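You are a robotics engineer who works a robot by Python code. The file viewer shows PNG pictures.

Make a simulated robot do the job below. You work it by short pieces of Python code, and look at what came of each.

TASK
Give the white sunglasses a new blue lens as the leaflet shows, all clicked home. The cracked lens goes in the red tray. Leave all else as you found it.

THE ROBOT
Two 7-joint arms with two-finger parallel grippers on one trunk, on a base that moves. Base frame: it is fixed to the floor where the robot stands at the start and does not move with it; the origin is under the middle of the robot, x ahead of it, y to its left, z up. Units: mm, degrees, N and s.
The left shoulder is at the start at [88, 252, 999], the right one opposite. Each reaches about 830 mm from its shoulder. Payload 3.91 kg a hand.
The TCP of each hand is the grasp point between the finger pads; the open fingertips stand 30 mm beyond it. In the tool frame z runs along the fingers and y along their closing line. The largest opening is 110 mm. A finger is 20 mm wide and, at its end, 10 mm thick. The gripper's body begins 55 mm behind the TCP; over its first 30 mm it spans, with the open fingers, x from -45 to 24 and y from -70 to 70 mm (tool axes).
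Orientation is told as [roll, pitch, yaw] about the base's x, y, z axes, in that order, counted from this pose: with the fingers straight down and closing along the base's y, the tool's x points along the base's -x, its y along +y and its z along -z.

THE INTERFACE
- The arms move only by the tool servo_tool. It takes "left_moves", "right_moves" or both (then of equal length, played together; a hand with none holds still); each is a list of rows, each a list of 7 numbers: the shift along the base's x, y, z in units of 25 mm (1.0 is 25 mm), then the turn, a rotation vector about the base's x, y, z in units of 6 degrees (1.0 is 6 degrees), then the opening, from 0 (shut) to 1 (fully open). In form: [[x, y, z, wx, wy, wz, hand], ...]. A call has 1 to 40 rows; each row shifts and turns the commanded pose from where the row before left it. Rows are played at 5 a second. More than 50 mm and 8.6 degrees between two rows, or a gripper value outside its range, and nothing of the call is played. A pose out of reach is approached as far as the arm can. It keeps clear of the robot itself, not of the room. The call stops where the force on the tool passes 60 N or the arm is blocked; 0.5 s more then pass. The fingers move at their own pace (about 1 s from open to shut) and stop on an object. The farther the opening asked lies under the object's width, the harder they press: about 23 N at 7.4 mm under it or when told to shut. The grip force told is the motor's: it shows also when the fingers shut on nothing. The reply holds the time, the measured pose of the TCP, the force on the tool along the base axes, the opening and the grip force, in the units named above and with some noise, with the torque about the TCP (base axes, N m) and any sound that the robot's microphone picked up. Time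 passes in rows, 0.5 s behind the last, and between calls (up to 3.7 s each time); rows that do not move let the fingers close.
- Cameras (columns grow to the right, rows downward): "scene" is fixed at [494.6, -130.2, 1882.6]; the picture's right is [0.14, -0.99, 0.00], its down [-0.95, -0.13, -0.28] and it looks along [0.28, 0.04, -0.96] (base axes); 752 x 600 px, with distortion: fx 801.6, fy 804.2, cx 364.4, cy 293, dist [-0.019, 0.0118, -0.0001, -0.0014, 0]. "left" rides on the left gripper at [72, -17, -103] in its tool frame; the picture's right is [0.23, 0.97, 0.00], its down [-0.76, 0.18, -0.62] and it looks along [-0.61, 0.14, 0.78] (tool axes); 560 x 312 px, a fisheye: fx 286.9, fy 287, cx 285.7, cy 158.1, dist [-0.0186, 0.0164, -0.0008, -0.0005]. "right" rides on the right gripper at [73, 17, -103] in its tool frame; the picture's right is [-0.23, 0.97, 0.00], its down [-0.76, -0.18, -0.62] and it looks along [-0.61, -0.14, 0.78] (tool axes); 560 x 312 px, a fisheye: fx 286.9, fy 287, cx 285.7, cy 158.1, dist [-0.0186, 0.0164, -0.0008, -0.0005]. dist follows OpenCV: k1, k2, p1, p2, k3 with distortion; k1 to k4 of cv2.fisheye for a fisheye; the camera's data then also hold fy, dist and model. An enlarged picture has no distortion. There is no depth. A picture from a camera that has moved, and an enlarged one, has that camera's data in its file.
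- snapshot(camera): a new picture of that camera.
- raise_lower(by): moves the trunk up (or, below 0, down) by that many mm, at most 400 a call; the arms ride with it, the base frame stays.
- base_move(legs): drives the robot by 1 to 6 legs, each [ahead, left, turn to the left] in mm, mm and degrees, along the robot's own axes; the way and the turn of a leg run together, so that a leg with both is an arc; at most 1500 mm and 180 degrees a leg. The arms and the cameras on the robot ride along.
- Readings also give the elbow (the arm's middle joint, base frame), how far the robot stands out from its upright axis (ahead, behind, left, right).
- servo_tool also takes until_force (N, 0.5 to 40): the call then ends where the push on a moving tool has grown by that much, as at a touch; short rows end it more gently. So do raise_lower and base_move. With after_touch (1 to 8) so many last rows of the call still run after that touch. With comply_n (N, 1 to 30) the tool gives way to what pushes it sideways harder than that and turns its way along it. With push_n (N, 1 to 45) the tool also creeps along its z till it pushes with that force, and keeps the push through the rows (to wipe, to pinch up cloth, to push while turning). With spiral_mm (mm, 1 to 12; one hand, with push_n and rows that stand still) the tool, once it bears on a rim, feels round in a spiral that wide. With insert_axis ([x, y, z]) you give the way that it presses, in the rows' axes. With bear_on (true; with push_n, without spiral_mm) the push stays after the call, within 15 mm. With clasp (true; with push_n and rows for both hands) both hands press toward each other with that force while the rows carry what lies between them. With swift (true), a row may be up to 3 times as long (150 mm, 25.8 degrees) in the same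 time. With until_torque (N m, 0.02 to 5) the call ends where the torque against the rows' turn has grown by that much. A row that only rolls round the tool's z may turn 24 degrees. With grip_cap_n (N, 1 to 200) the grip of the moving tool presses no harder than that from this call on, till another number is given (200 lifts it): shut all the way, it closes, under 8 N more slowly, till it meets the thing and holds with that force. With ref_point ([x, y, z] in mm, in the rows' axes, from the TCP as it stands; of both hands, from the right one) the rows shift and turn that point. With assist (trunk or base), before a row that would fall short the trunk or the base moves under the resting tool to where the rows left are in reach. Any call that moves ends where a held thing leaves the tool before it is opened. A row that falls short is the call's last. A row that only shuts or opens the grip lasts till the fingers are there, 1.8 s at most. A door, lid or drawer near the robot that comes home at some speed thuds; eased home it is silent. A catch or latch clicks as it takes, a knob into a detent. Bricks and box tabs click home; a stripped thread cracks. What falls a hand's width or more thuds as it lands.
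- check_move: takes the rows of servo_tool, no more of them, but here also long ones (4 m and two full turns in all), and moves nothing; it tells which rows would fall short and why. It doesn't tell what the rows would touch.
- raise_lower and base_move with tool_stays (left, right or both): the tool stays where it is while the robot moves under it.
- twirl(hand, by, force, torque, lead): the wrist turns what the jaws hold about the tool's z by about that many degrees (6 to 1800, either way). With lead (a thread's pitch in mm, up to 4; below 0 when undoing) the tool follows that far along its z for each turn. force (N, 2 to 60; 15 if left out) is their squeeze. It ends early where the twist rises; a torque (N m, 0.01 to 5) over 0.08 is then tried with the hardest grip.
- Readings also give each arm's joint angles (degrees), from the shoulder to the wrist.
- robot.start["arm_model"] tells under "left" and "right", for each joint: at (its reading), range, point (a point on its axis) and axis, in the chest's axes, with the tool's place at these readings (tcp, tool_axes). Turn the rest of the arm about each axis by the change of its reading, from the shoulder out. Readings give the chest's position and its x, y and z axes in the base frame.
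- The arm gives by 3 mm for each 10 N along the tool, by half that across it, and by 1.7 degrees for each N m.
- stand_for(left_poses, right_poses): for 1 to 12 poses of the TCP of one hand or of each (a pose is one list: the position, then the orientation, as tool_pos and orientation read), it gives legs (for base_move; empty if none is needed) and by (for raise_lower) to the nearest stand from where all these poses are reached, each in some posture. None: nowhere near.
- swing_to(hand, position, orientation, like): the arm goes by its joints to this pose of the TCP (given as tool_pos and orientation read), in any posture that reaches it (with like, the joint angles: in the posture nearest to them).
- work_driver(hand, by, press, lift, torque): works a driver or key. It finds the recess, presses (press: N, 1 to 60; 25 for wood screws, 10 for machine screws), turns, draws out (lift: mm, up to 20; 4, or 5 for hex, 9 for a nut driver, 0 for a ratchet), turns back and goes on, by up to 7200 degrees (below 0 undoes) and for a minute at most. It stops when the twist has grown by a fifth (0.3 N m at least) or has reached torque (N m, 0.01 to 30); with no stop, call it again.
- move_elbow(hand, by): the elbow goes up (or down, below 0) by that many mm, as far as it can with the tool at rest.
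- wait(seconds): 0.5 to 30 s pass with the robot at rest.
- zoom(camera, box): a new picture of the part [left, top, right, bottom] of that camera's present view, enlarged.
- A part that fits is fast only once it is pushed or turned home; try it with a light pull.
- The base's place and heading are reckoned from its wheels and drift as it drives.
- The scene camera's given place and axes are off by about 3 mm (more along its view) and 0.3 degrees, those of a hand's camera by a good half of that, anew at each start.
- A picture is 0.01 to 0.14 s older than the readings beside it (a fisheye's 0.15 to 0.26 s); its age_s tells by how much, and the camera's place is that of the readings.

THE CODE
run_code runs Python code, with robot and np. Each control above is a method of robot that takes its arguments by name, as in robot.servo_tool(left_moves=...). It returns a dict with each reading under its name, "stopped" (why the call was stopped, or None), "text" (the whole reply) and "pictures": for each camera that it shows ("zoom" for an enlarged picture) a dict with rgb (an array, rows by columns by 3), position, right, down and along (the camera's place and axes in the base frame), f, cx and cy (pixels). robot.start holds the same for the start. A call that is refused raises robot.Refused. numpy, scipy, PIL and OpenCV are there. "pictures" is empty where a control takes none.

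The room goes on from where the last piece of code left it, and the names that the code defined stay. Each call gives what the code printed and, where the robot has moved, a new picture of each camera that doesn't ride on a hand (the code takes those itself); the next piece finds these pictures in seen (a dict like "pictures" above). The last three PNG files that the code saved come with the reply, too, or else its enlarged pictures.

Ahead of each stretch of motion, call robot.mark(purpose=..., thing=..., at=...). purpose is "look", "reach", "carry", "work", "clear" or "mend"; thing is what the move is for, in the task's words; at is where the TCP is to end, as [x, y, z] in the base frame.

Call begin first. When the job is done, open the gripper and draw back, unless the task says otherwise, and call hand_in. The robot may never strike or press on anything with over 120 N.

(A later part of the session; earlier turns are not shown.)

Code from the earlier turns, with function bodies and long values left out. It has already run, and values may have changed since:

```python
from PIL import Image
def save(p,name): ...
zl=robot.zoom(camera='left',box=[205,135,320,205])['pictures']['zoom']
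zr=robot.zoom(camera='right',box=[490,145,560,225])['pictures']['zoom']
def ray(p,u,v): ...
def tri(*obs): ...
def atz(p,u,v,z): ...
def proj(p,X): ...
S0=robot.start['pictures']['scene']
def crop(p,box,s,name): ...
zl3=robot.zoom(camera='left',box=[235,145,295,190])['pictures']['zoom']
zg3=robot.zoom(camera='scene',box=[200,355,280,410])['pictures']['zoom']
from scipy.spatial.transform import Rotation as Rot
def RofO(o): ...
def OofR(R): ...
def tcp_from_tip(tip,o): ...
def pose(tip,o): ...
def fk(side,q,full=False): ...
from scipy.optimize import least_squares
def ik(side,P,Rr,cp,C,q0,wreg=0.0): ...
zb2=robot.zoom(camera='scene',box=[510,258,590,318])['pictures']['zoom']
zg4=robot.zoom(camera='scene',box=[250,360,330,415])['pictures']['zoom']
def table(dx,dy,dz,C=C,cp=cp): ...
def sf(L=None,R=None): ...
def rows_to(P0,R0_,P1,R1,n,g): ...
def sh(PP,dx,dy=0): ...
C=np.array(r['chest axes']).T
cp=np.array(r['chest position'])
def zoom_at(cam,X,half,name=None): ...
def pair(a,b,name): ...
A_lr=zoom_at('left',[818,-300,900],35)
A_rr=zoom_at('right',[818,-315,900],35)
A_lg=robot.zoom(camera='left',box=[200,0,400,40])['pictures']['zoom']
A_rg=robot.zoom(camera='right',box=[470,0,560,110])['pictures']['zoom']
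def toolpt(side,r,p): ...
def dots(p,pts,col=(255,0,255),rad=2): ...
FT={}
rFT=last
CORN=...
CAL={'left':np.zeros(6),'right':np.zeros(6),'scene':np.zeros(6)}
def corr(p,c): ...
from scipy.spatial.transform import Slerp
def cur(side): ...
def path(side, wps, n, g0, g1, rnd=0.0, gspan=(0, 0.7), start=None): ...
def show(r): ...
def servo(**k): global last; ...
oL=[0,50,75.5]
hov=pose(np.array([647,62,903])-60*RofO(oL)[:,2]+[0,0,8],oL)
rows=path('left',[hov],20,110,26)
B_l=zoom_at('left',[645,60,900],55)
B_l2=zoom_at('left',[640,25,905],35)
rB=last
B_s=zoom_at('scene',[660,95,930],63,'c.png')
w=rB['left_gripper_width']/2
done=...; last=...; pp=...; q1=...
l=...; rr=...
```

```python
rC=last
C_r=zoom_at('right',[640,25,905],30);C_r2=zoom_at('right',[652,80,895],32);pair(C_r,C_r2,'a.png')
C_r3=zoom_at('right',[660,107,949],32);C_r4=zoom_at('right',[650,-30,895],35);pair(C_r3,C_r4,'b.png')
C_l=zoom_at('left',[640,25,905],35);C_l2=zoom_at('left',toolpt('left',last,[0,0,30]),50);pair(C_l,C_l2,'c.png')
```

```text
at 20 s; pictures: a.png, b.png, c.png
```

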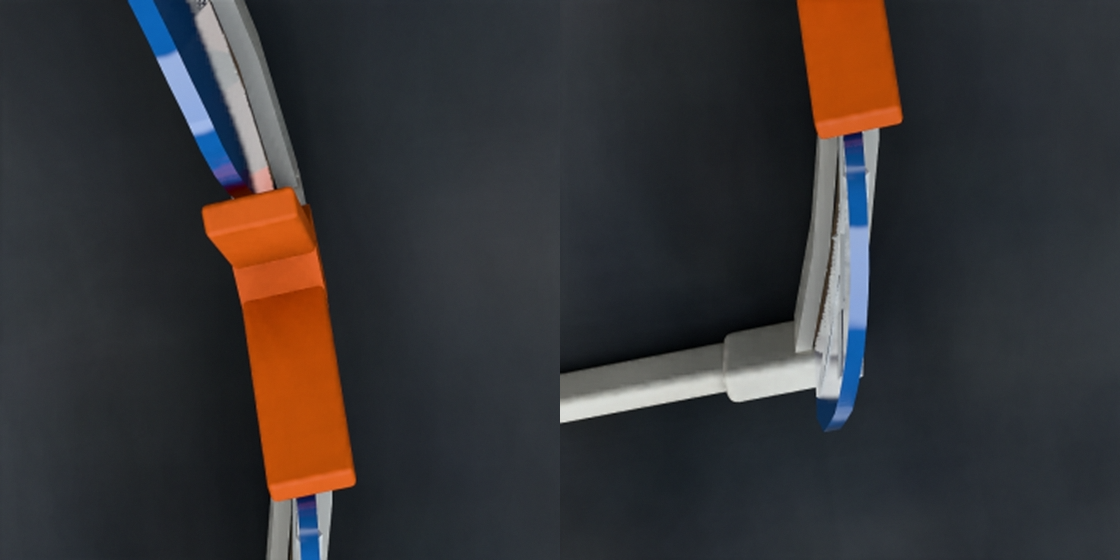

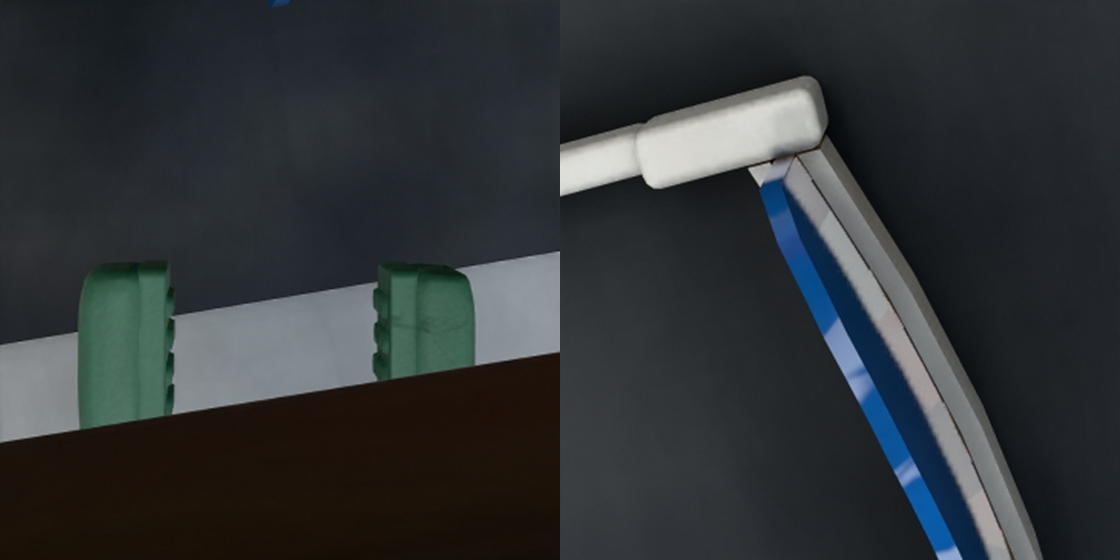

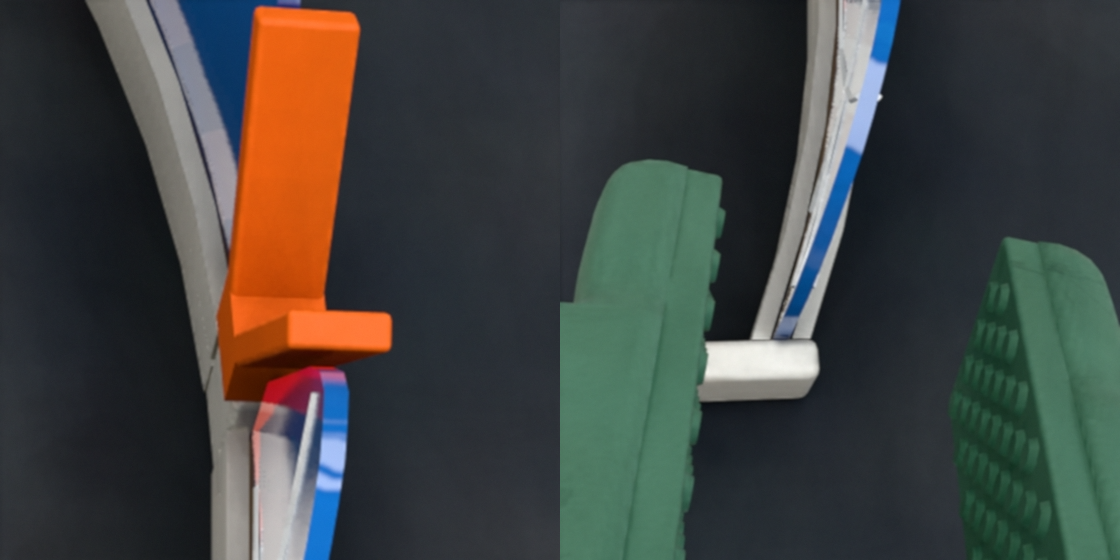

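```python
OBS={ # name: [(cam,pic,u,v,sigma)]
'nLib':[('left',C_l,288,311,2),('right',C_r,269,484,2),('scene',zg3,421,269,2)],
'nLif':[('left',C_l,391,313,2),('right',C_r,354,469,2),('scene',zg3,406,347,2)],
'nLob':[('left',C_l,286,351,2),('right',C_r,272,501,2),('scene',zg3,398,268,2)],
'nLof':[('left',C_l,392,353,2),('right',C_r,355,486,2),('scene',zg3,384,345,2)],
'nRib':[('left',C_l,254,22,3),('right',C_r,207,238,2),('scene',zg3,652,308,2)],
'nRif':[('left',C_l,359,28,3),('right',C_r,297,220,2),('scene',zg3,636,388,2)],
'nRob':[('left',C_l,256,6,2),('right',C_r,202,207,2),('scene',zg3,675,313,2)],
'nRof':[('left',C_l,356,12,2),('right',C_r,293,187,2),('scene',zg3,659,391,2)],
'vRb':[('left',C_l,232,295,3),('right',C_r,235,268,3),('scene',zg3,573,321,2)],
'vRf':[('left',C_l,325,298,3),('right',C_r,317,251,3),('scene',zg3,560,394,2)],
'matNR':[('left',A_lg,100,27,1.5),('right',A_rg,147,147,1.5),('scene',S0,338,450,1)],
'matFR':[('left',A_lg,62,432,1.5),('right',A_rg,31,508,1.5),('scene',S0,367,282,1)],
'matFL':[('left',A_lg,402,513,1.5),('right',A_rg,426,441,1.5),('scene',S0,174,251,1)],
'rackNR':[('left',A_lr,129,203,3),('right',A_rr,61,237,3),('scene',zb2,644,521,2)],
'rackFR':[('left',A_lr,161,319,3),('right',A_rr,74,378,3),('scene',zb2,672,230,2)],
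'rackNRb':[('left',A_lr,163,191,3),('right',A_rr,49,197,3),('scene',zb2,611,555,2)],
}
FOBS=[] # cam,pic,u,v,side,reading,(x,sign)
for side in ('left','right'):
    for sg in (-1,1):
        for x,uv in zip((10,-10),CORN[side,sg]): FOBS.append((side,FT[side,sg],*uv,side,rFT,x,sg))
FOBS+=[('left',C_l2,162,176,'left',rC,10,-1),('left',C_l2,444,237,'left',rC,10,1),('left',C_l2,389,405,'left',rC,-10,1),
('right',C_r3,169,261,'left',rC,-10,-1),('right',C_r3,378,264,'left',rC,-10,1),('right',C_r3,390,317,'left',rC,10,1),
('scene',B_s,364,220,'left',rB,10,-1),('scene',B_s,303,346,'left',rB,10,1)]
def bundle():
    global PT,CAL,FG
    names=list(OBS);X0=np.array([tri(*[(o[1],o[2],o[3]) for o in OBS[n]])[0] for n in names])
    def un(x): return {'left':x[:6],'right':x[6:12],'scene':x[12:18]},x[18:21],x[21:].reshape(-1,3)
    def f(x):
        c,fg,X=un(x);res=[]
        for n,P in zip(names,X):
            for cam,p,u,v,s in OBS[n]: res+=list((proj(corr(p,c[cam]),P)-(u,v))/s)
        for cam,p,u,v,side,rd,xx,sg in FOBS:
            res+=list((proj(corr(p,c[cam]),toolpt(side,rd,[np.sign(xx)*(10+fg[0]),sg*(rd[side+'_gripper_width']/2+fg[1]),30+fg[2]]))-(u,v))/3)
        return np.r_[res,x[:3]/1.7,x[3:6]/.17,x[6:9]/1.7,x[9:12]/.17,x[12:15]/5,x[15:18]/.35,fg/[.5,1,.4]]
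    s=least_squares(f,np.r_[np.zeros(21),X0.ravel()]);CAL,FG,X=un(s.x);PT=dict(zip(names,X))
    print(CAL,FG,'rms',np.sqrt(np.mean(s.fun**2)),'max',np.abs(s.fun).max(),np.abs(s.fun).argmax(),len(s.fun))
    for n in names: print(n,PT[n])
bundle()
def cc(cam,p): return corr(p,CAL[cam])
for nm,p,uv,z in [('hingeL front',zg3,(55,208),891),('hingeL back',zg3,(84,64),891),('hingeR front',zg4,(643,341),891),('hingeR back',zg4,(663,190),891)]: print(nm,atz(cc('scene',p),*uv,z))
```

```text
{'left': array([-0.16, -0.08,  1.  , -0.15, -0.19,  0.19]), 'right': array([ 0.96, -0.93, -0.28, -0.17, -0.13, -0.2 ]), 'scene': array([-1.1 , -2.02, -0.09, -0.02, -0.13, -0.13])} [-0.24  0.51 -0.1 ] rms 1.271579368915373 max 9.57214871473542 123 149
nLib [645.15  40.25 923.41]
nLif [635.14  40.47 923.6 ]
nLob [645.35  43.36 921.86]
nLof [635.26  43.55 922.1 ]
nRib [644.63   9.95 923.54]
nRif [634.47  10.27 923.71]
nRob [644.33   7.05 922.37]
nRof [634.33   7.3  922.4 ]
vRb [644.8   23.   901.23]
vRf [634.9   23.13 901.32]
matNR [581.44 -81.69 876.02]
matFR [801.38 -86.62 878.19]
matFL [807.66 173.55 877.94]
rackNR [ 795.6  -360.42  895.78]
rackFR [ 837.29 -361.22  896.8 ]
rackNRb [ 795.36 -360.3   878.58]
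hingeL front [651.46  95.88 891.  ]
hingeL back [671.22  95.89 891.  ]
hingeR front [647.83 -47.62 891.  ]
hingeR back [668.19 -47.04 891.  ]
at 20 s; pictures: none, as the robot has not moved
```

```python
FOBS=[o for o in FOBS if not (o[2]==390 and o[3]==317)]
bundle()
T=lambda *o: tri(*[(cc(c,p),u,v) for c,p,u,v in o])
nc=np.mean([PT[k] for k in PT if k[0]=='n'],axis=0);print('nose centre',nc)
hL=T(('scene',zg3,72,210),('left',C_l2,257,340));print('hinge L front inner top',hL)
print('hinge L back top',T(('scene',zg3,84,64),('right',C_r2,168,382)))
print('hinge R back top',T(('scene',zg4,663,190),('right',C_r4,83,160)))
def onplane(p,u,v,P0,n):
    o,d=ray(p,u,v);n=np.array(n,float);return o+d*((np.array(P0)-o)@n)/(d@n)
print('nose base L bottom back',onplane(cc('left',C_l),226,399,[645,25,0],[1,-.02,0]))
print('lens top outer break',T(('scene',zg3,140,192),('right',C_r2,297,349)))
print('lens top inner break',T(('scene',zg3,358,286),('right',C_r2,295,169)))
# lens outline from the first front view, on the lens's plane
for uv in [(380,347),(420,385),(470,400),(530,408)]: print(onplane(cc('left',zl3),*uv,[646,62,0],[.97,-.25,0]))
for nm,uv in [('base bot L',(307,217)),('base bot R',(260,211)),('base top L',(307,238)),('bridge bot L',(311,181)),('bridge bot R',(262,174)),('V',(277,237)),('tipL',(352,322)),('tipR',(196,292)),('bar top',(330,215))]: print(nm,onplane(cc('left',zl3),*uv,[635,25,0],[1,-.02,0]))
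```

```text
{'left': array([-0.05, -0.47,  0.53, -0.25, -0.21,  0.16]), 'right': array([ 0.81, -1.31, -1.15, -0.33, -0.1 , -0.19]), 'scene': array([-1.52, -1.29, -0.61,  0.04, -0.11, -0.18])} [-0.21  0.78  0.39] rms 0.9207874113607161 max 2.839828669208297 117 147
nLib [645.19  40.24 923.77]
nLif [635.17  40.44 923.96]
nLob [645.39  43.34 922.24]
nLof [635.29  43.53 922.47]
nRib [644.68   9.91 923.82]
nRif [634.51  10.22 923.99]
nRob [644.39   7.01 922.65]
nRof [634.37   7.26 922.66]
vRb [644.86  22.98 901.54]
vRf [634.96  23.11 901.61]
matNR [581.68 -81.77 876.61]
matFR [801.43 -86.63 879.39]
matFL [807.54 173.21 879.3 ]
rackNR [ 795.89 -360.31  896.78]
rackFR [ 837.55 -361.07  897.93]
rackNRb [ 795.67 -360.2   879.6 ]
nose centre [639.87  25.24 923.19]
hinge L front inner top (array([651.6,  93.9, 890.2]), [0.2, 0.2])
hinge L back top (array([671.7,  96.3, 889.4]), [0.1, 0.1])
hinge R back top (array([673.3, -44.9, 863.1]), [0.1, 0.1])
nose base L bottom back [645.11  30.34 894.45]
lens top outer break (array([650.5,  80.4, 912.3]), [1.4, 1.4])
lens top inner break (array([642.1,  48.1, 922.7]), [0.0, 0.0])
[643.    50.36 921.13]
[645.3   59.3  927.86]
[648.17  70.44 926.73]
[651.72  84.21 922.32]
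base bot L [635.15  32.33 893.43]
base bot R [634.95  22.31 894.46]
base top L [635.15  32.67 900.28]
bridge bot L [635.15  32.59 881.03]
bridge bot R [634.94  21.9  881.94]
V [635.03  26.4  901.82]
tipL [635.36  43.05 923.63]
tipR [634.73  11.36 923.39]
bar top [635.24  37.2  891.29]
at 20 s; pictures: none, as the robot has not moved
```

```python
oL=[0,55,73.3];oN=[0,0,88.6]
gl=pose([644.1,58,904],oL);gn=pose([639.9,25.2,898],oN)
Lr=path('left',[gl],14,24,24);Rr_=path('right',[pose([639.9,25.2,945],oN),gn],14,26,26,rnd=20)
ck=robot.check_move(left_moves=Lr,right_moves=Rr_)['text'];print(ck)
def both(name='c.png'):
    l=robot.snapshot(camera='left')['pictures']['left']; rr=robot.snapshot(camera='right')['pictures']['right']
    Image.fromarray(np.hstack([l['rgb'],rr['rgb']])).save(name)
if ck.startswith('every'):
    robot.mark(purpose='reach',thing='nose piece and cracked lens',at=gn[:3])
    servo(left_moves=Lr,right_moves=Rr_);both()
    D_l=zoom_at('left',[645,58,905],70);D_r=zoom_at('right',[640,25,905],50);pair(D_l,D_r,'a.png');rD=last
```

```text
every row is in reach
t 23.4 stopped None
left tcp [650.6, 78.5, 920.9] tip [643.8  54.9 903.6] [-0.4, 54.8, 73.5] F [-0.7, 0.6, 0.6] T [-0.01, 0.01, 0.02] w 23.0 g 0.0
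right tcp [639.6, 23.2, 928.4] tip [639.7  23.1 898.4] [-0.1, 0.1, 88.8] F [0.2, 0.1, 0.2] T [0.01, 0.02, 0.02] w 25.9 g 0.1
  > left joints allow a turn about the tool's z of: [120.0, -290.0]
  > right joints allow a turn about the tool's z of: [190.0, -170.0]
at 23 s; pictures: scene, c.png, a.png
```

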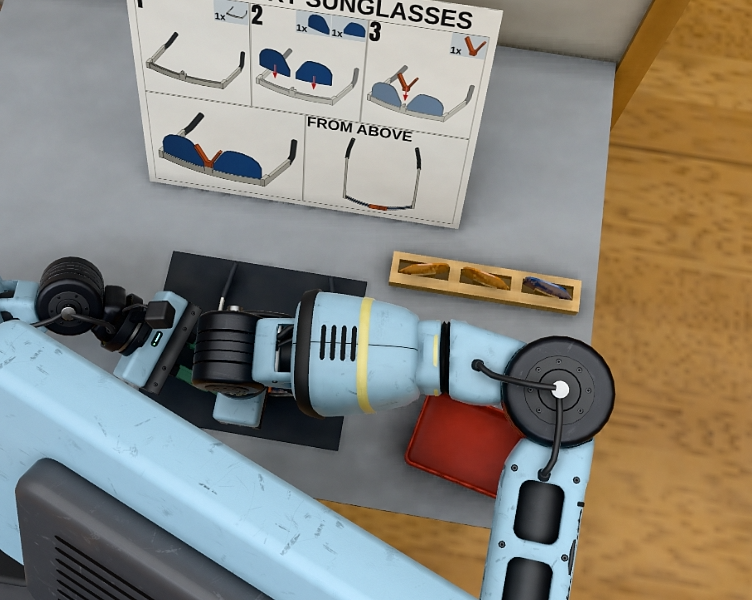

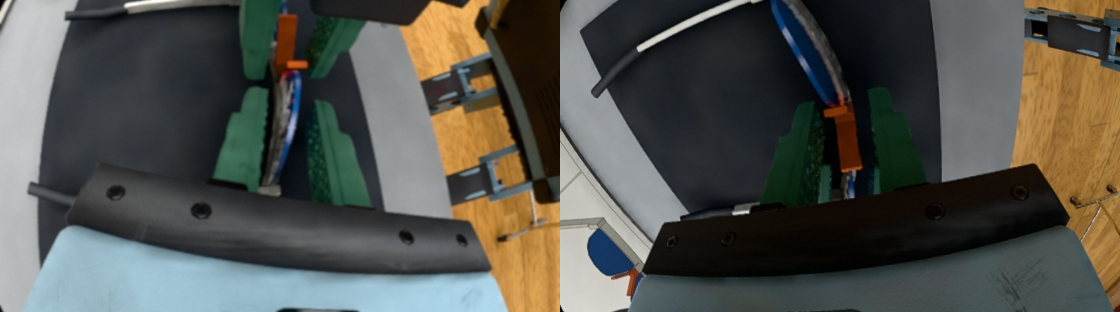

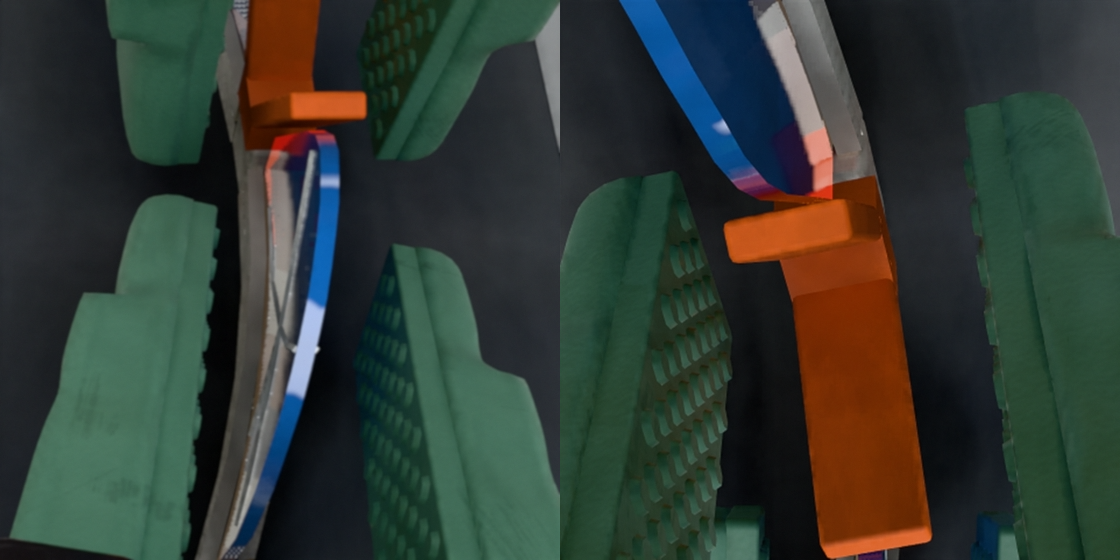

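```python
CAMT={'left':np.array([72,-17,-103.]),'right':np.array([73,17,-103.])}
def camrel(side,p,r):
    R=RofO(r[side+'_orientation']);B=np.array([p['right'],p['down'],p['along']]).T
    return R.T@(np.array(p['position'])-r[side+'_tool_pos']),R.T@B
for s,p,r in (('left',zl,robot.start),('left',A_lr,rFT),('left',B_l,rB),('left',C_l,rC),('left',D_l,rD),('right',zr,robot.start),('right',A_rr,rFT),('right',C_r,rC),('right',D_r,rD)): print(s,camrel(s,p,r)[0],r['chest position'])
D_l2=zoom_at('left',[645,58,905],70);D_r2=zoom_at('right',[640,25,905],50)
print(D_l['position'],D_l2['position'],D_r['position'],D_r2['position'])
pts=[PT[k] for k in PT if k[0] in 'nv']
pair(dots(cc('left',D_l2),pts,(0,255,0)),dots(cc('right',D_r2),pts,(0,255,0)),'a.png')
```

```text
left [  72.52  -15.78 -102.5 ] [71.5, 0.2, 1010.8]
left [  73.34  -17.04 -103.27] [288.2, -0.3, 1123.9]
left [  72.06  -17.7  -103.42] [289.6, -0.9, 1124.2]
left [  72.02  -17.9  -103.51] [289.7, -0.8, 1123.7]
left [  70.7   -16.84 -103.85] [289.9, -0.3, 1123.9]
right [  72.1    17.02 -102.83] [71.5, 0.2, 1010.8]
right [  71.96   16.05 -103.  ] [288.2, -0.3, 1123.9]
right [  72.78   17.58 -103.  ] [289.7, -0.8, 1123.7]
right [  72.16   17.22 -101.7 ] [289.9, -0.3, 1123.9]
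[ 678.6  116.3 1038.6] [ 678.6  116.3 1038.6] [ 620.7  -48.4 1030.2] [ 620.7  -48.4 1030.2]
at 23 s; pictures: a.png
```

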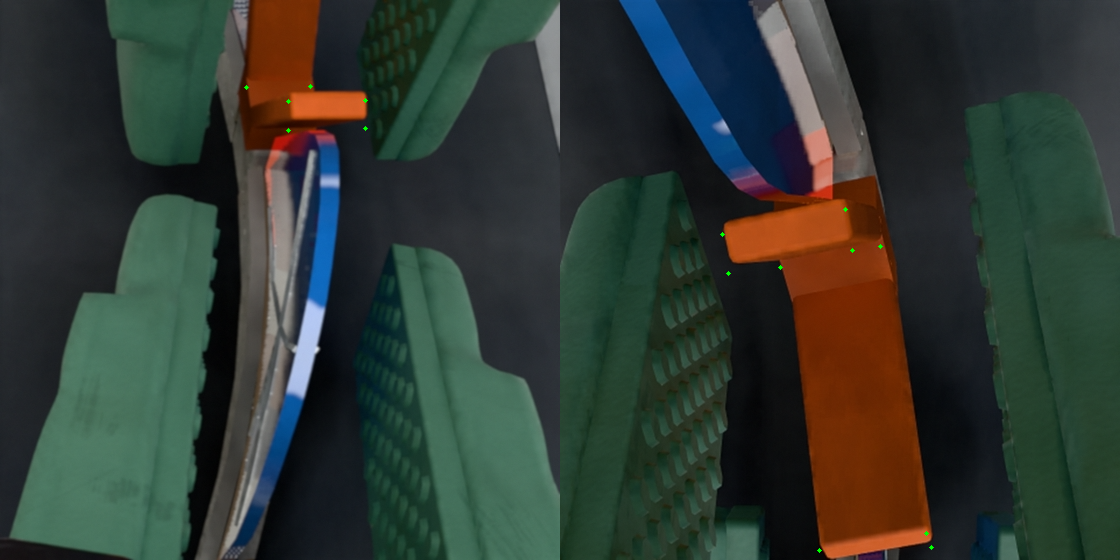

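```python
CAMT={'left':np.array([72.4,-17,-103.]),'right':np.array([72.5,17,-103.])}
CAMR={}
for s,L in (('left',((zl,robot.start),(A_lr,rFT),(B_l,rB),(C_l,rC),(D_l,rD))),('right',((zr,robot.start),(A_rr,rFT),(C_r,rC),(D_r,rD)))):
    CAMR[s]=Rot.from_matrix([camrel(s,p,r)[1] for p,r in L]).mean().as_matrix();print(CAMR[s].T.round(4).tolist())
def tool_from(side,p):
    B=Rot.from_matrix(np.array([p['right'],p['down'],p['along']]).T).as_matrix();R=B@CAMR[side].T
    return np.array(p['position'])-R@CAMT[side],R
def now(side): return tool_from(side,robot.snapshot(camera=side)['pictures'][side])
def fix(r,**pics):
    r=dict(r)
    for s,p in pics.items():
        P,R=tool_from(s,p);r[s+'_tool_pos']=P;r[s+'_orientation']=OofR(R)
    return r
rFT2=fix(rFT,left=A_lr,right=A_rr);rB2=fix(rB,left=B_l);rC2=fix(rC,left=C_l,right=C_r);rD2=fix(rD,left=D_l,right=D_r)
mp={id(rFT):rFT2,id(rB):rB2,id(rC):rC2}
FOBS=[o[:5]+(mp.get(id(o[5]),o[5]),)+o[6:] for o in FOBS]
FOBS+=[('left',D_l2,217,204,'left',rD2,10,-1),('left',D_l2,393,243,'left',rD2,10,1),('right',D_r2,117,169,'right',rD2,10,-1),('right',D_r2,405,106,'right',rD2,10,1),
 ('left',D_l2,199,164,'right',rD2,-10,-1),('left',D_l2,376,159,'right',rD2,-10,1)]
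for k,o in {'nLib':[('left',D_l2,290,92,2),('right',D_r2,262,543,2)],'nLif':[('left',D_l2,366,92,2),('right',D_r2,368,525,2)],'nLob':[('left',D_l2,290,121,2),('right',D_r2,266,559,2)],'nLof':[('left',D_l2,367,120,2),('right',D_r2,372,542,2)],
 'nRob':[('right',D_r2,164,222,2)],'nRof':[('right',D_r2,288,198,2)],'nRib':[('right',D_r2,170,264,2)],'nRif':[('right',D_r2,294,241,2)],'vRb':[('left',D_l2,248,81,3)],'vRf':[('left',D_l2,313,80,3)]}.items(): OBS[k]+=o
bundle()
for s in ('left','right'):
    P,R=now(s);print(s,P,P+30*R[:,2],OofR(R))
```

```text
[[0.2275, 0.9738, -0.001], [-0.7617, 0.1773, -0.6232], [-0.6067, 0.1425, 0.782]]
[[-0.2272, 0.9739, -0.0013], [-0.7615, -0.1784, -0.6231], [-0.607, -0.1406, 0.7821]]
{'left': array([-0.82,  0.67, -1.16, -0.02, -0.04,  0.1 ]), 'right': array([ 0.08,  0.7 , -2.16, -0.06, -0.06, -0.17]), 'scene': array([ 0.65, -4.73, -1.  , -0.14, -0.21, -0.02])} [-0.13  1.08 -0.12] rms 0.7346883836475382 max 3.5841872312532246 147 187
nLib [645.63  40.13 924.88]
nLif [635.61  40.34 925.02]
nLob [645.91  43.28 923.42]
nLof [635.77  43.49 923.65]
nRib [645.17   9.79 924.86]
nRif [634.98  10.11 925.06]
nRob [644.85   6.8  923.59]
nRof [634.77   7.08 923.69]
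vRb [645.25  22.86 902.67]
vRf [635.32  23.   902.82]
matNR [580.32 -82.21 879.43]
matFR [800.33 -86.71 880.46]
matFL [806.23 173.06 880.97]
rackNR [ 795.17 -360.51  897.34]
rackFR [ 836.84 -361.35  898.25]
rackNRb [ 794.89 -360.37  880.15]
left [650.82  79.84 920.11] [644.03  56.24 902.89] [-0.43 54.96 73.42]
right [639.41  23.61 927.15] [639.45  23.58 897.15] [-0.07  0.05 88.74]
at 23 s; pictures: none, as the robot has not moved
```

```python
def row(d=(0,0,0),w=(0,0,0),g=0): return [float(x)/25 for x in d]+[float(x)/6 for x in w]+[float(g)/110]
robot.mark(purpose='reach',thing='nose piece and cracked lens',at=[640.3,25.1,928.8])
servo(left_moves=[row(g=14),row(g=8),row(g=0),row(),row(),row()],right_moves=[row((0.8,1.5,1.7),g=20),row(g=15),row(g=0),row(),row(),row()])
E_l=zoom_at('left',[645,50,905],70);E_r=zoom_at('right',[640,25,905],60);pair(E_l,E_r,'a.png');both()
def where():
    for s in ('left','right'):
        P,R=now(s);print(s,'true tcp',P,'tip',P+30*R[:,2],OofR(R))
where();print(last['text'])
```

```text
t 25.2 stopped None
left tcp [650.4, 78.6, 921.0] tip [643.4  55.1 903.8] [-0.5, 54.9, 72.9] F [-1.1, 1.0, -0.1] T [-0.01, -0.01, -0.07] w 2.6 g 23.4
right tcp [639.1, 24.5, 929.4] tip [639.2  24.5 899.4] [-0.1, 0.0, 88.9] F [0.4, -0.5, 0.3] T [0.01, 0.03, 0.06] w 9.7 g 23.3
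  > left_mean force: [-0.23, -0.05, 0.0]
  > right_mean force: [0.16, 0.17, -0.17]
  > left joints allow a turn about the tool's z of: [120.0, -290.0]
  > right joints allow a turn about the tool's z of: [170.0, -170.0]
left true tcp [649.95  80.23 921.62] tip [642.98  56.67 904.4 ] [-0.42 54.97 73.03]
right true tcp [640.12  24.31 929.37] tip [640.13  24.3  899.37] [-0.02  0.03 88.91]
time_s: 25.2
left_tool_pos: [650.4, 78.6, 921.0]
left_orientation: [-0.5, 54.9, 72.9]
left_wrist_force: [-1.1, 1.0, -0.1]
left_mean force: [-0.23, -0.05, 0.0]
left_wrist_torque: [-0.01, -0.01, -0.07]
left_gripper_width: 2.6
left_grasp_force: 23.4
left_joint angles: [105.2, 51.1, -88.5, 114.7, -55.0, 49.6, -62.3]
left_elbow: [531.8, 490.9, 1060.0]
right_tool_pos: [639.1, 24.5, 929.4]
right_orientation: [-0.1, 0.0, 88.9]
right_wrist_force: [0.4, -0.5, 0.3]
right_mean force: [0.16, 0.17, -0.17]
right_wrist_torque: [0.01, 0.03, 0.06]
right_gripper_width: 9.7
right_grasp_force: 23.3
right_joint angles: [126.7, 9.8, -97.2, 105.9, 96.2, -82.4, 6.1]
right_elbow: [636.5, -280.4, 1158.7]
left joints allow a turn about the tool's z of: [120.0, -290.0]
right joints allow a turn about the tool's z of: [170.0, -170.0]
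trunk travel left (down, up): [-379.0, 135.0]
robot x, y, heading: [237.2, -0.4, -0.2]
stands out: [514.0, 298.0, 557.0, 337.0]
chest position: [289.9, -0.3, 1123.9]
chest axes: [[0.8775, -0.0028, -0.4795], [0.0032, 1.0, 0.0], [0.4795, -0.0015, 0.8775]]
at 25 s; pictures: scene, a.png, c.png
```

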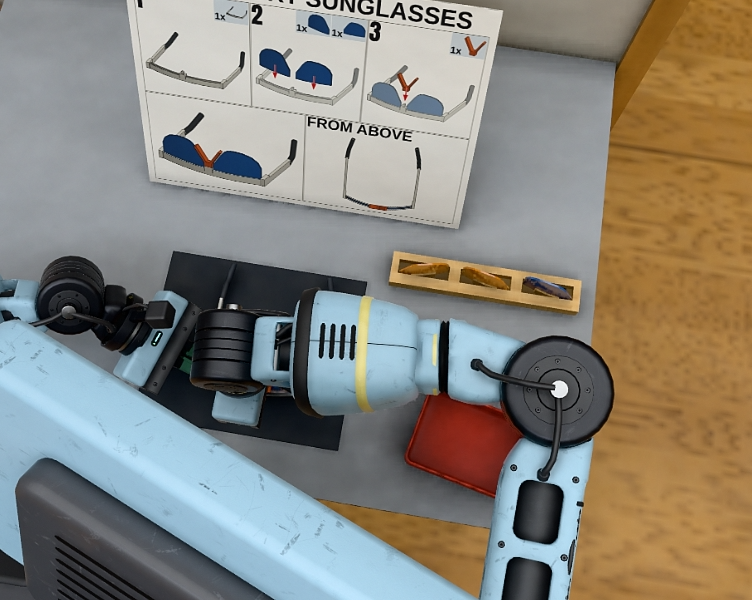

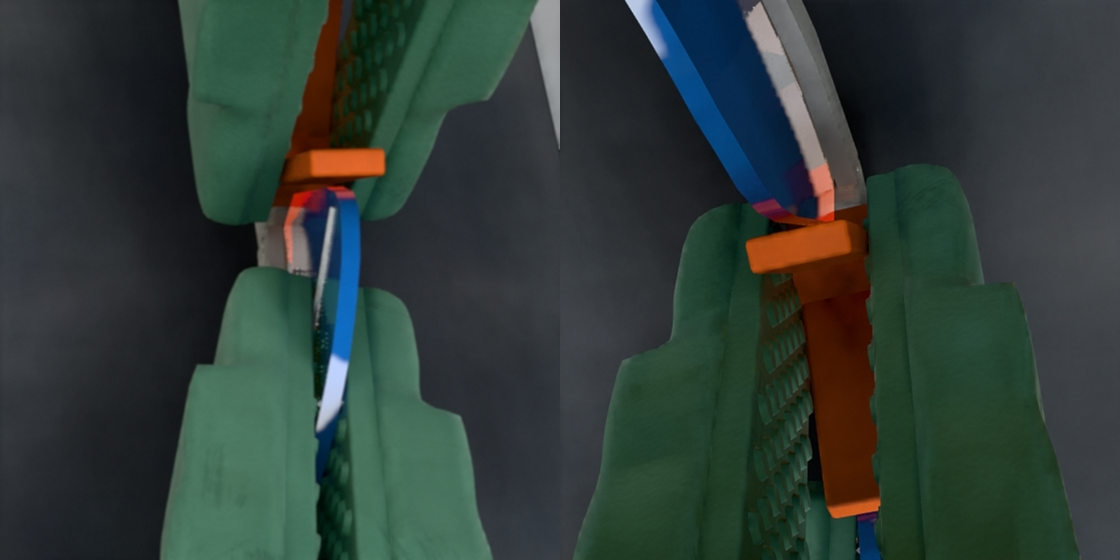

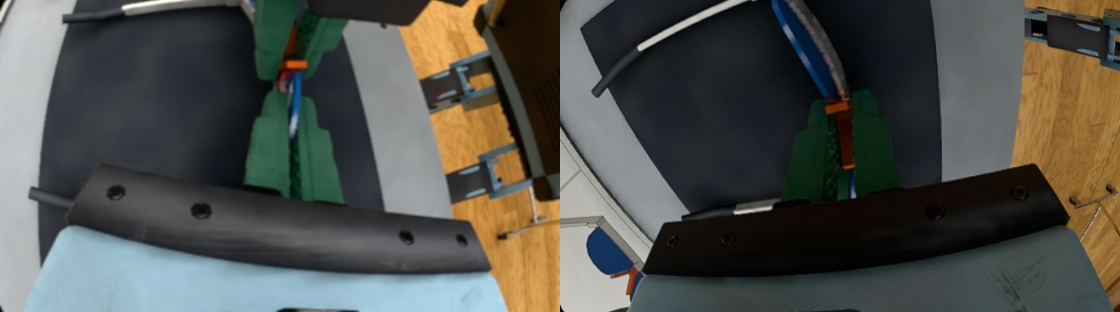

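```python
NOSE_HOME=now('right');E_r_wide=robot.zoom(camera='right',box=[100,0,340,130])['pictures']['zoom']
robot.mark(purpose='work',thing='nose piece',at=[640.1,24.3,941.4])
servo(left_moves=[row((0,0,-0.5))]*3+[row()]*7,right_moves=[row()]+[row((0,0,1.5))]*8+[row()],until_force=22)
F_l=zoom_at('left',[645,40,905],70);F_r=zoom_at('right',[640,25,905],60);pair(F_l,F_r,'a.png');both();where()
```

```text
t 27.4 stopped None
left tcp [650.4, 81.4, 922.2] tip [643.5  57.9 904.9] [-0.6, 54.8, 73.0] F [1.4, 0.4, 3.9] T [-0.02, -0.05, -0.04] w 2.6 g 22.9
right tcp [641.3, 26.3, 942.3] tip [641.4  26.2 912.3] [-0.1, 0.1, 88.7] F [0.3, -0.4, -0.5] T [-0.01, 0.03, -0.03] w 9.7 g 23.0
  > left joints allow a turn about the tool's z of: [120.0, -290.0]
  > right joints allow a turn about the tool's z of: [170.0, -170.0]
  > heard: pop
left true tcp [650.16  81.86 921.62] tip [643.32  58.3  904.35] [-0.62 54.87 73.06]
right true tcp [641.24  24.51 941.84] tip [641.28  24.47 911.84] [-0.08  0.07 88.81]
at 27 s; pictures: scene, a.png, c.png
```

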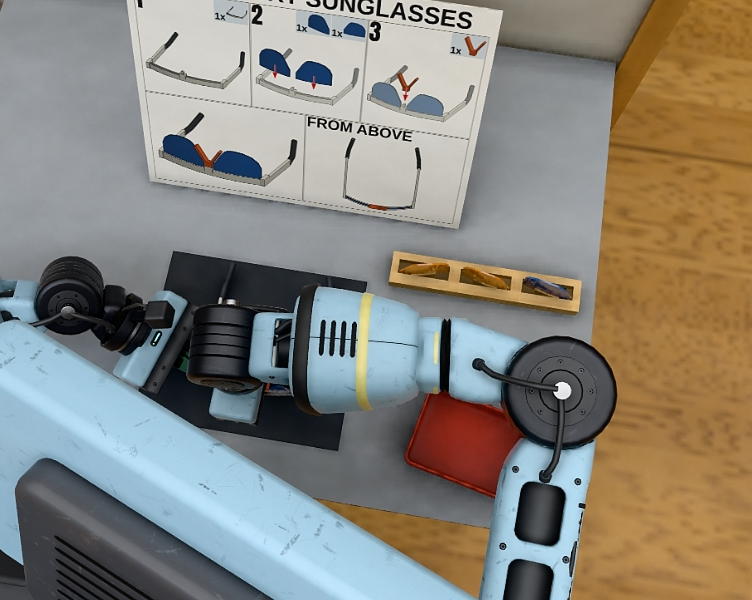

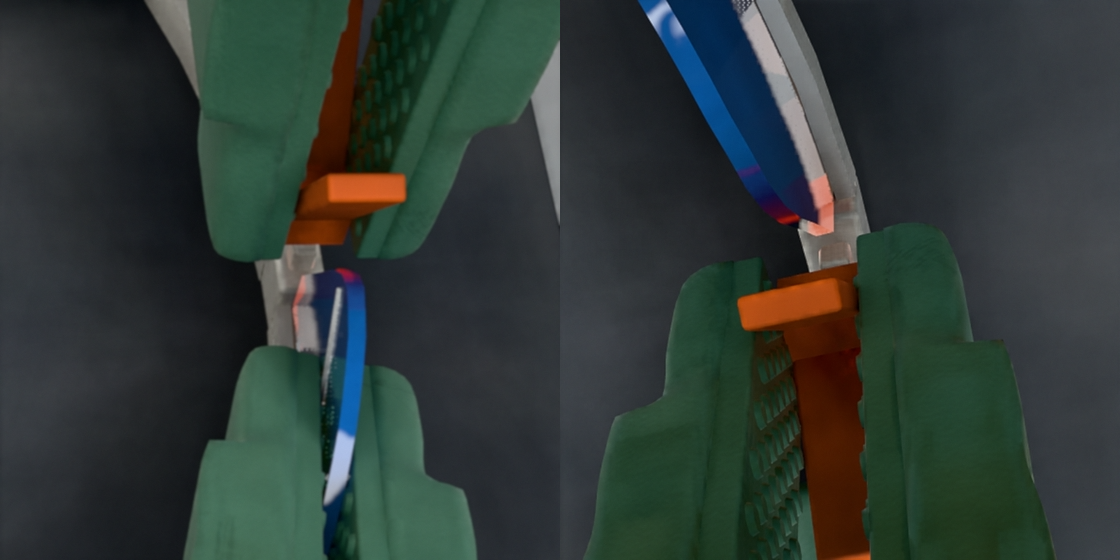

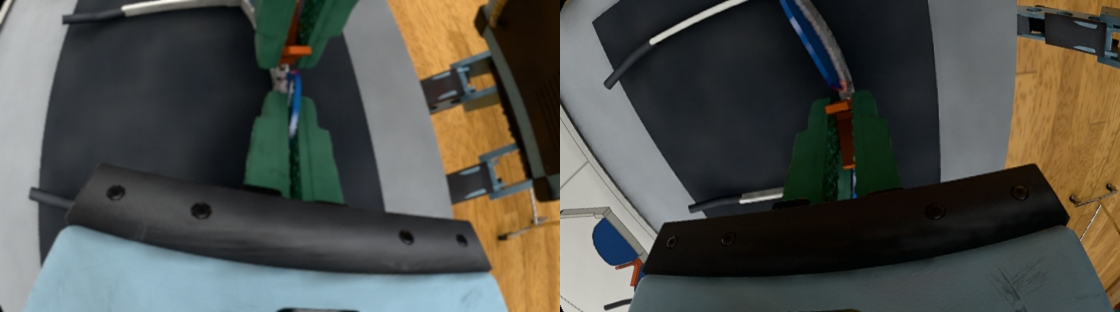

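```python
def cur(side): return now(side)
robot.mark(purpose='carry',thing='nose piece',at=[702,20,914])
rows=path('right',[pose([644,24.3,924],oN),pose([700,20,924],oN),pose([702,20,891],oN)],11,0,0,rnd=14)
servo(right_moves=rows)
G_r0=zoom_at('right',[641,25,893],30)
servo(right_moves=[row((0,0,-1.2))]*10,until_force=2.0)
G_l=zoom_at('left',[700,20,890],50);G_r=zoom_at('right',[702,20,890],60);pair(G_l,G_r,'a.png');both();where()
G_l2=zoom_at('left',[641,25,893],25);G_r2=zoom_at('right',[641,25,893],25);pair(G_l2,G_r2,'b.png')
```

```text
t 29.9 stopped None
left tcp [650.3, 81.2, 922.2] tip [643.3  57.6 905. ] [-0.5, 55.0, 72.9] F [1.0, 1.3, 3.3] T [0.0, -0.02, -0.02] w 2.6 g 22.5
right tcp [700.4, 22.4, 921.2] tip [700.4  22.3 891.2] [0.0, 0.1, 88.7] F [0.3, -0.4, -0.4] T [0.0, -0.03, 0.0] w 9.7 g 22.9
  > right joints allow a turn about the tool's z of: [180.0, -160.0]
t 31.8 stopped stopped in row 7 (right hand): the force on the tool changed by as much as was asked; the commanded pose now lies on the row's line, as far along as the tool got
left tcp [650.3, 81.2, 922.2] tip [643.4  57.7 905. ] [-0.4, 54.9, 73.1] F [-1.1, -0.1, 0.2] T [-0.06, -0.01, 0.0] w 2.6 g 23.0
right tcp [701.8, 21.2, 916.0] tip [701.9  21.1 886. ] [-0.1, 0.1, 88.7] F [-0.5, 0.2, 0.5] T [0.02, 0.0, -0.01] w 9.7 g 22.7
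  > right joints allow a turn about the tool's z of: [180.0, -160.0]
  > stopped in row 7 (right hand): the force on the tool changed by as much as was asked; the commanded pose now lies on the row's line, as far along as the tool got
left true tcp [650.04  81.65 921.62] tip [643.19  58.09 904.34] [-0.5  54.85 73.16]
right true tcp [701.4   21.02 915.38] tip [701.45  21.   885.38] [-0.1   0.04 88.72]
at 32 s; pictures: scene, a.png, c.png, b.png
```

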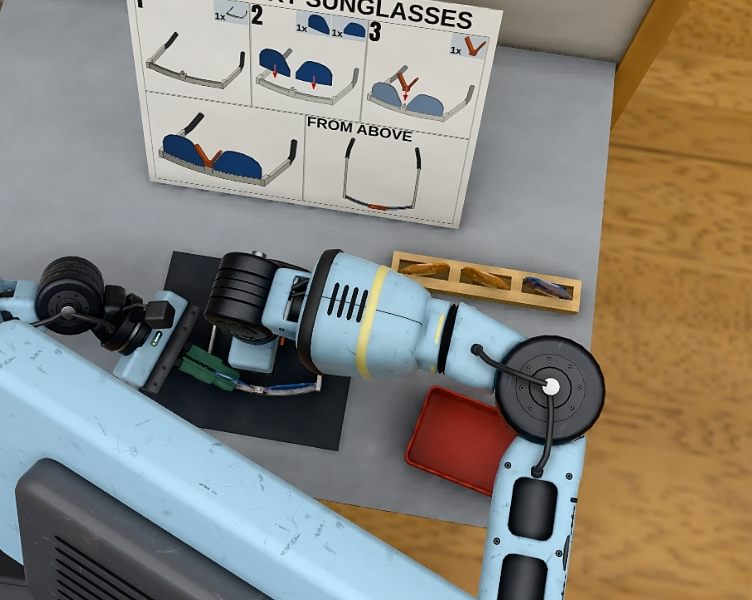

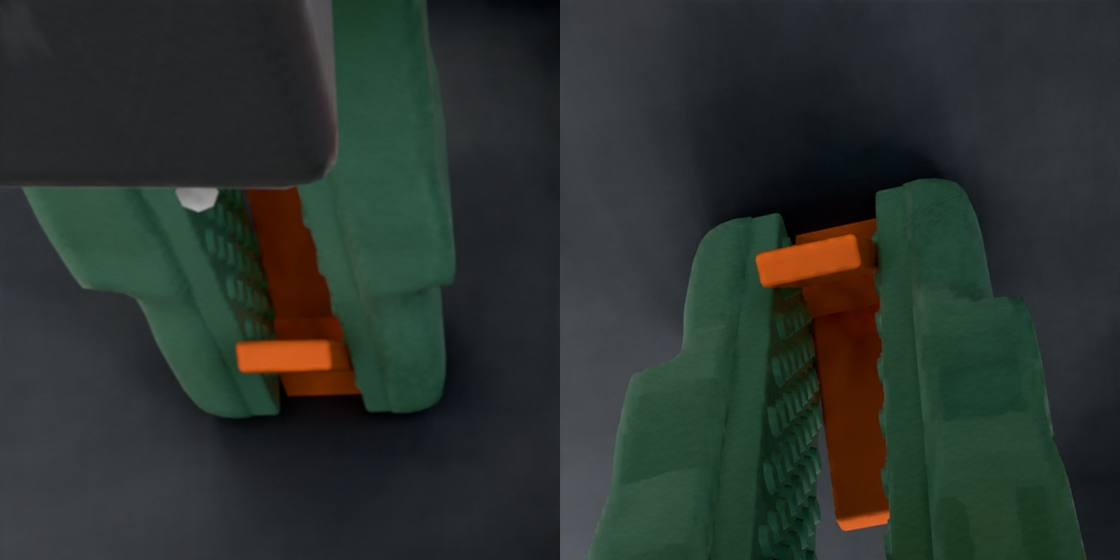

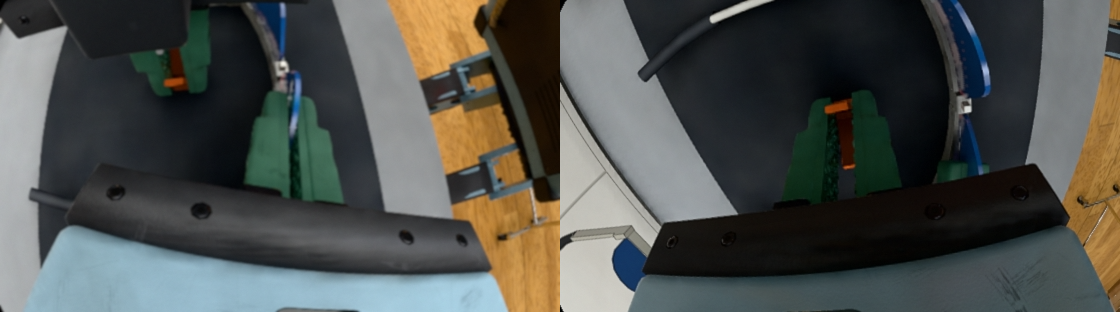

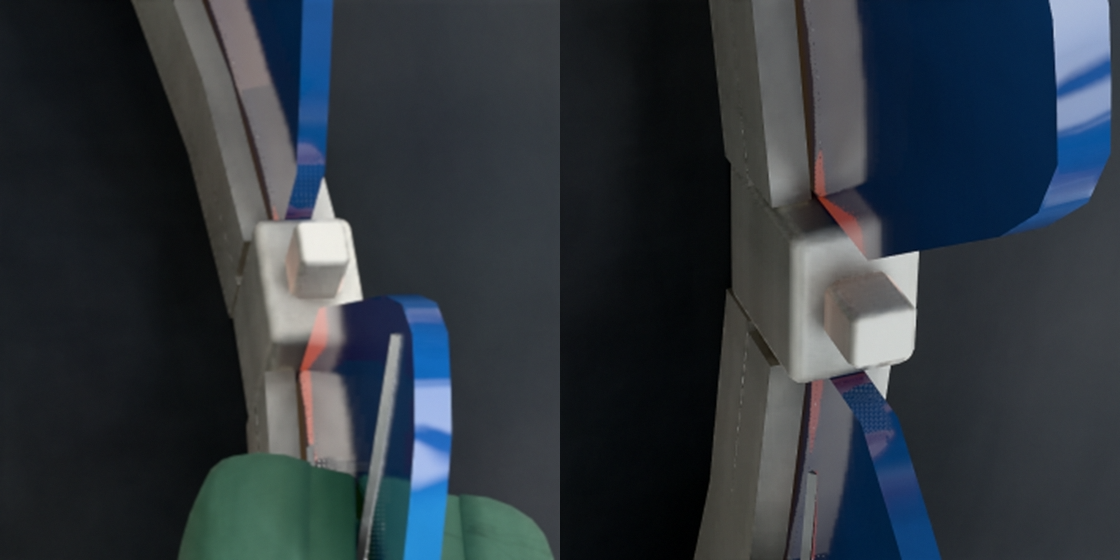

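```python
print('post top',T(('left',G_l2,323,243),('right',G_r2,322,337)))
print('block top back R',T(('left',G_l2,255,220),('right',G_r2,229,235)))
print('block top back L',T(('left',G_l2,268,343),('right',G_r2,232,383)))
print('bar top back L',T(('left',G_l2,266,371),('right',G_r2,211,367)))
print('block bottom back L',T(('left',G_l2,232,318),('right',G_r2,169,289)))
print('nose foot L edge', onplane(cc('left',G_l),322,395,[701.5,21.8+5.1,0],[0.02,1,0]), 'R edge',onplane(cc('right',G_r),276,227,[701.5,21.8-5.1,0],[0.02,1,0]))
print('nose L tip inner back',T(('left',G_l,236,342),('right',G_r,276,517)))
G_s=zoom_at('scene',[645,25,890],63,'a.png')
print(robot.wait(seconds=0.5)['right_mean force'])
```

```text
post top (array([639.2,  25.7, 900. ]), [0.3, 0.3])
block top back R (array([643.2,  20. , 894.7]), [0.2, 0.2])
block top back L (array([643.4,  31.2, 894.8]), [0.6, 0.6])
bar top back L (array([643.4,  31.8, 891.4]), [0.2, 0.2])
block bottom back L (array([645.4,  25.9, 889.8]), [0.0, 0.0])
nose foot L edge [702.83  26.87 880.42] R edge [701.78  16.69 881.38]
nose L tip inner back (array([707. ,  37.3, 911.1]), [0.1, 0.1])
[-0.15, 0.08, -0.07]
at 32 s; pictures: scene, a.png
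```

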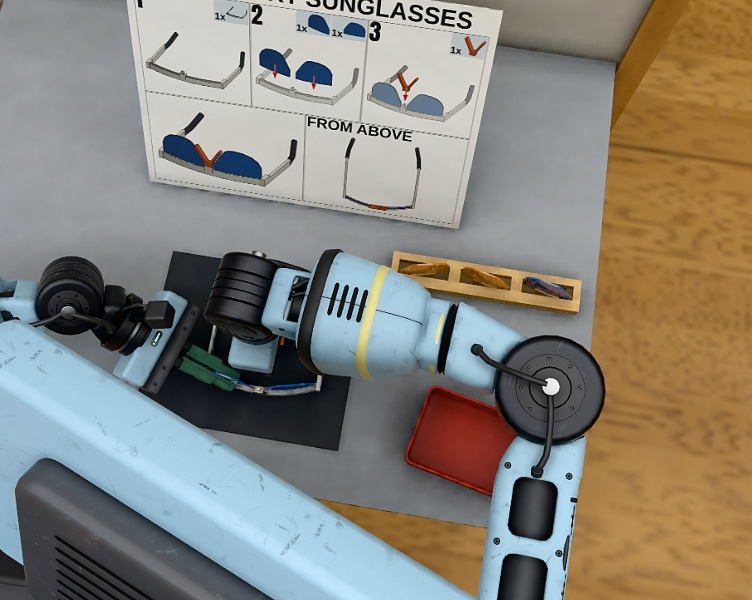

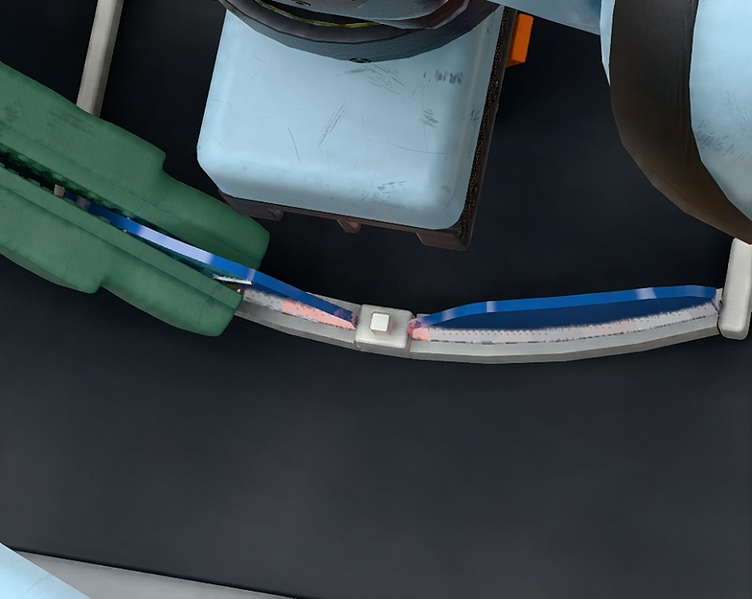

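```python
NOSE_PARK=now('right')
robot.mark(purpose='clear',thing='nose piece',at=[701.4,21,915.4])
servo(right_moves=[row(g=13),row(g=18),row(g=24)])
robot.mark(purpose='reach',thing='frame of the sunglasses',at=[639.3,25,914.5])
rows=path('right',[pose([701.4,21,925],oN),pose([639.3,25,925],oN),pose([639.3,25,884.5],oN)],15,24,24,rnd=14)
ck=robot.check_move(right_moves=rows)['text'];print(ck)
servo(right_moves=rows)
H_l=zoom_at('left',[640,30,893],45);H_r=zoom_at('right',[640,25,893],45);pair(H_l,H_r,'a.png');both();where()
```

```text
t 33.0 stopped None
left tcp [650.3, 81.2, 922.3] tip [643.3  57.7 905.1] [-0.3, 54.9, 73.1] F [-0.4, 0.1, -0.5] T [-0.03, -0.06, 0.02] w 2.6 g 22.9
right tcp [700.9, 21.7, 915.4] tip [701.   21.6 885.4] [-0.1, 0.1, 88.7] F [0.9, 0.0, 0.1] T [0.0, 0.01, -0.01] w 24.4 g 0.0
  > left_mean force: [0.14, 0.24, 0.25]
  > right_mean force: [-0.07, -0.16, 0.09]
  > right joints allow a turn about the tool's z of: [180.0, -160.0]
every row is in reach
t 36.3 stopped None
left tcp [650.3, 81.3, 922.3] tip [643.3  57.8 905.1] [-0.3, 54.9, 73.1] F [0.0, 0.1, -0.1] T [-0.01, -0.06, -0.01] w 2.6 g 22.4
right tcp [639.2, 25.2, 914.5] tip [639.   25.1 884.5] [0.4, 0.2, 88.4] F [0.2, 1.4, -0.5] T [0.03, 0.02, -0.04] w 24.4 g 0.0
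  > right joints allow a turn about the tool's z of: [190.0, -170.0]
left true tcp [649.99  81.76 921.62] tip [643.12  58.21 904.35] [-0.48 54.85 73.16]
right true tcp [639.37  24.41 914.22] tip [639.21  24.33 884.22] [ 0.31  0.15 88.3 ]
at 36 s; pictures: scene, a.png, c.png
```

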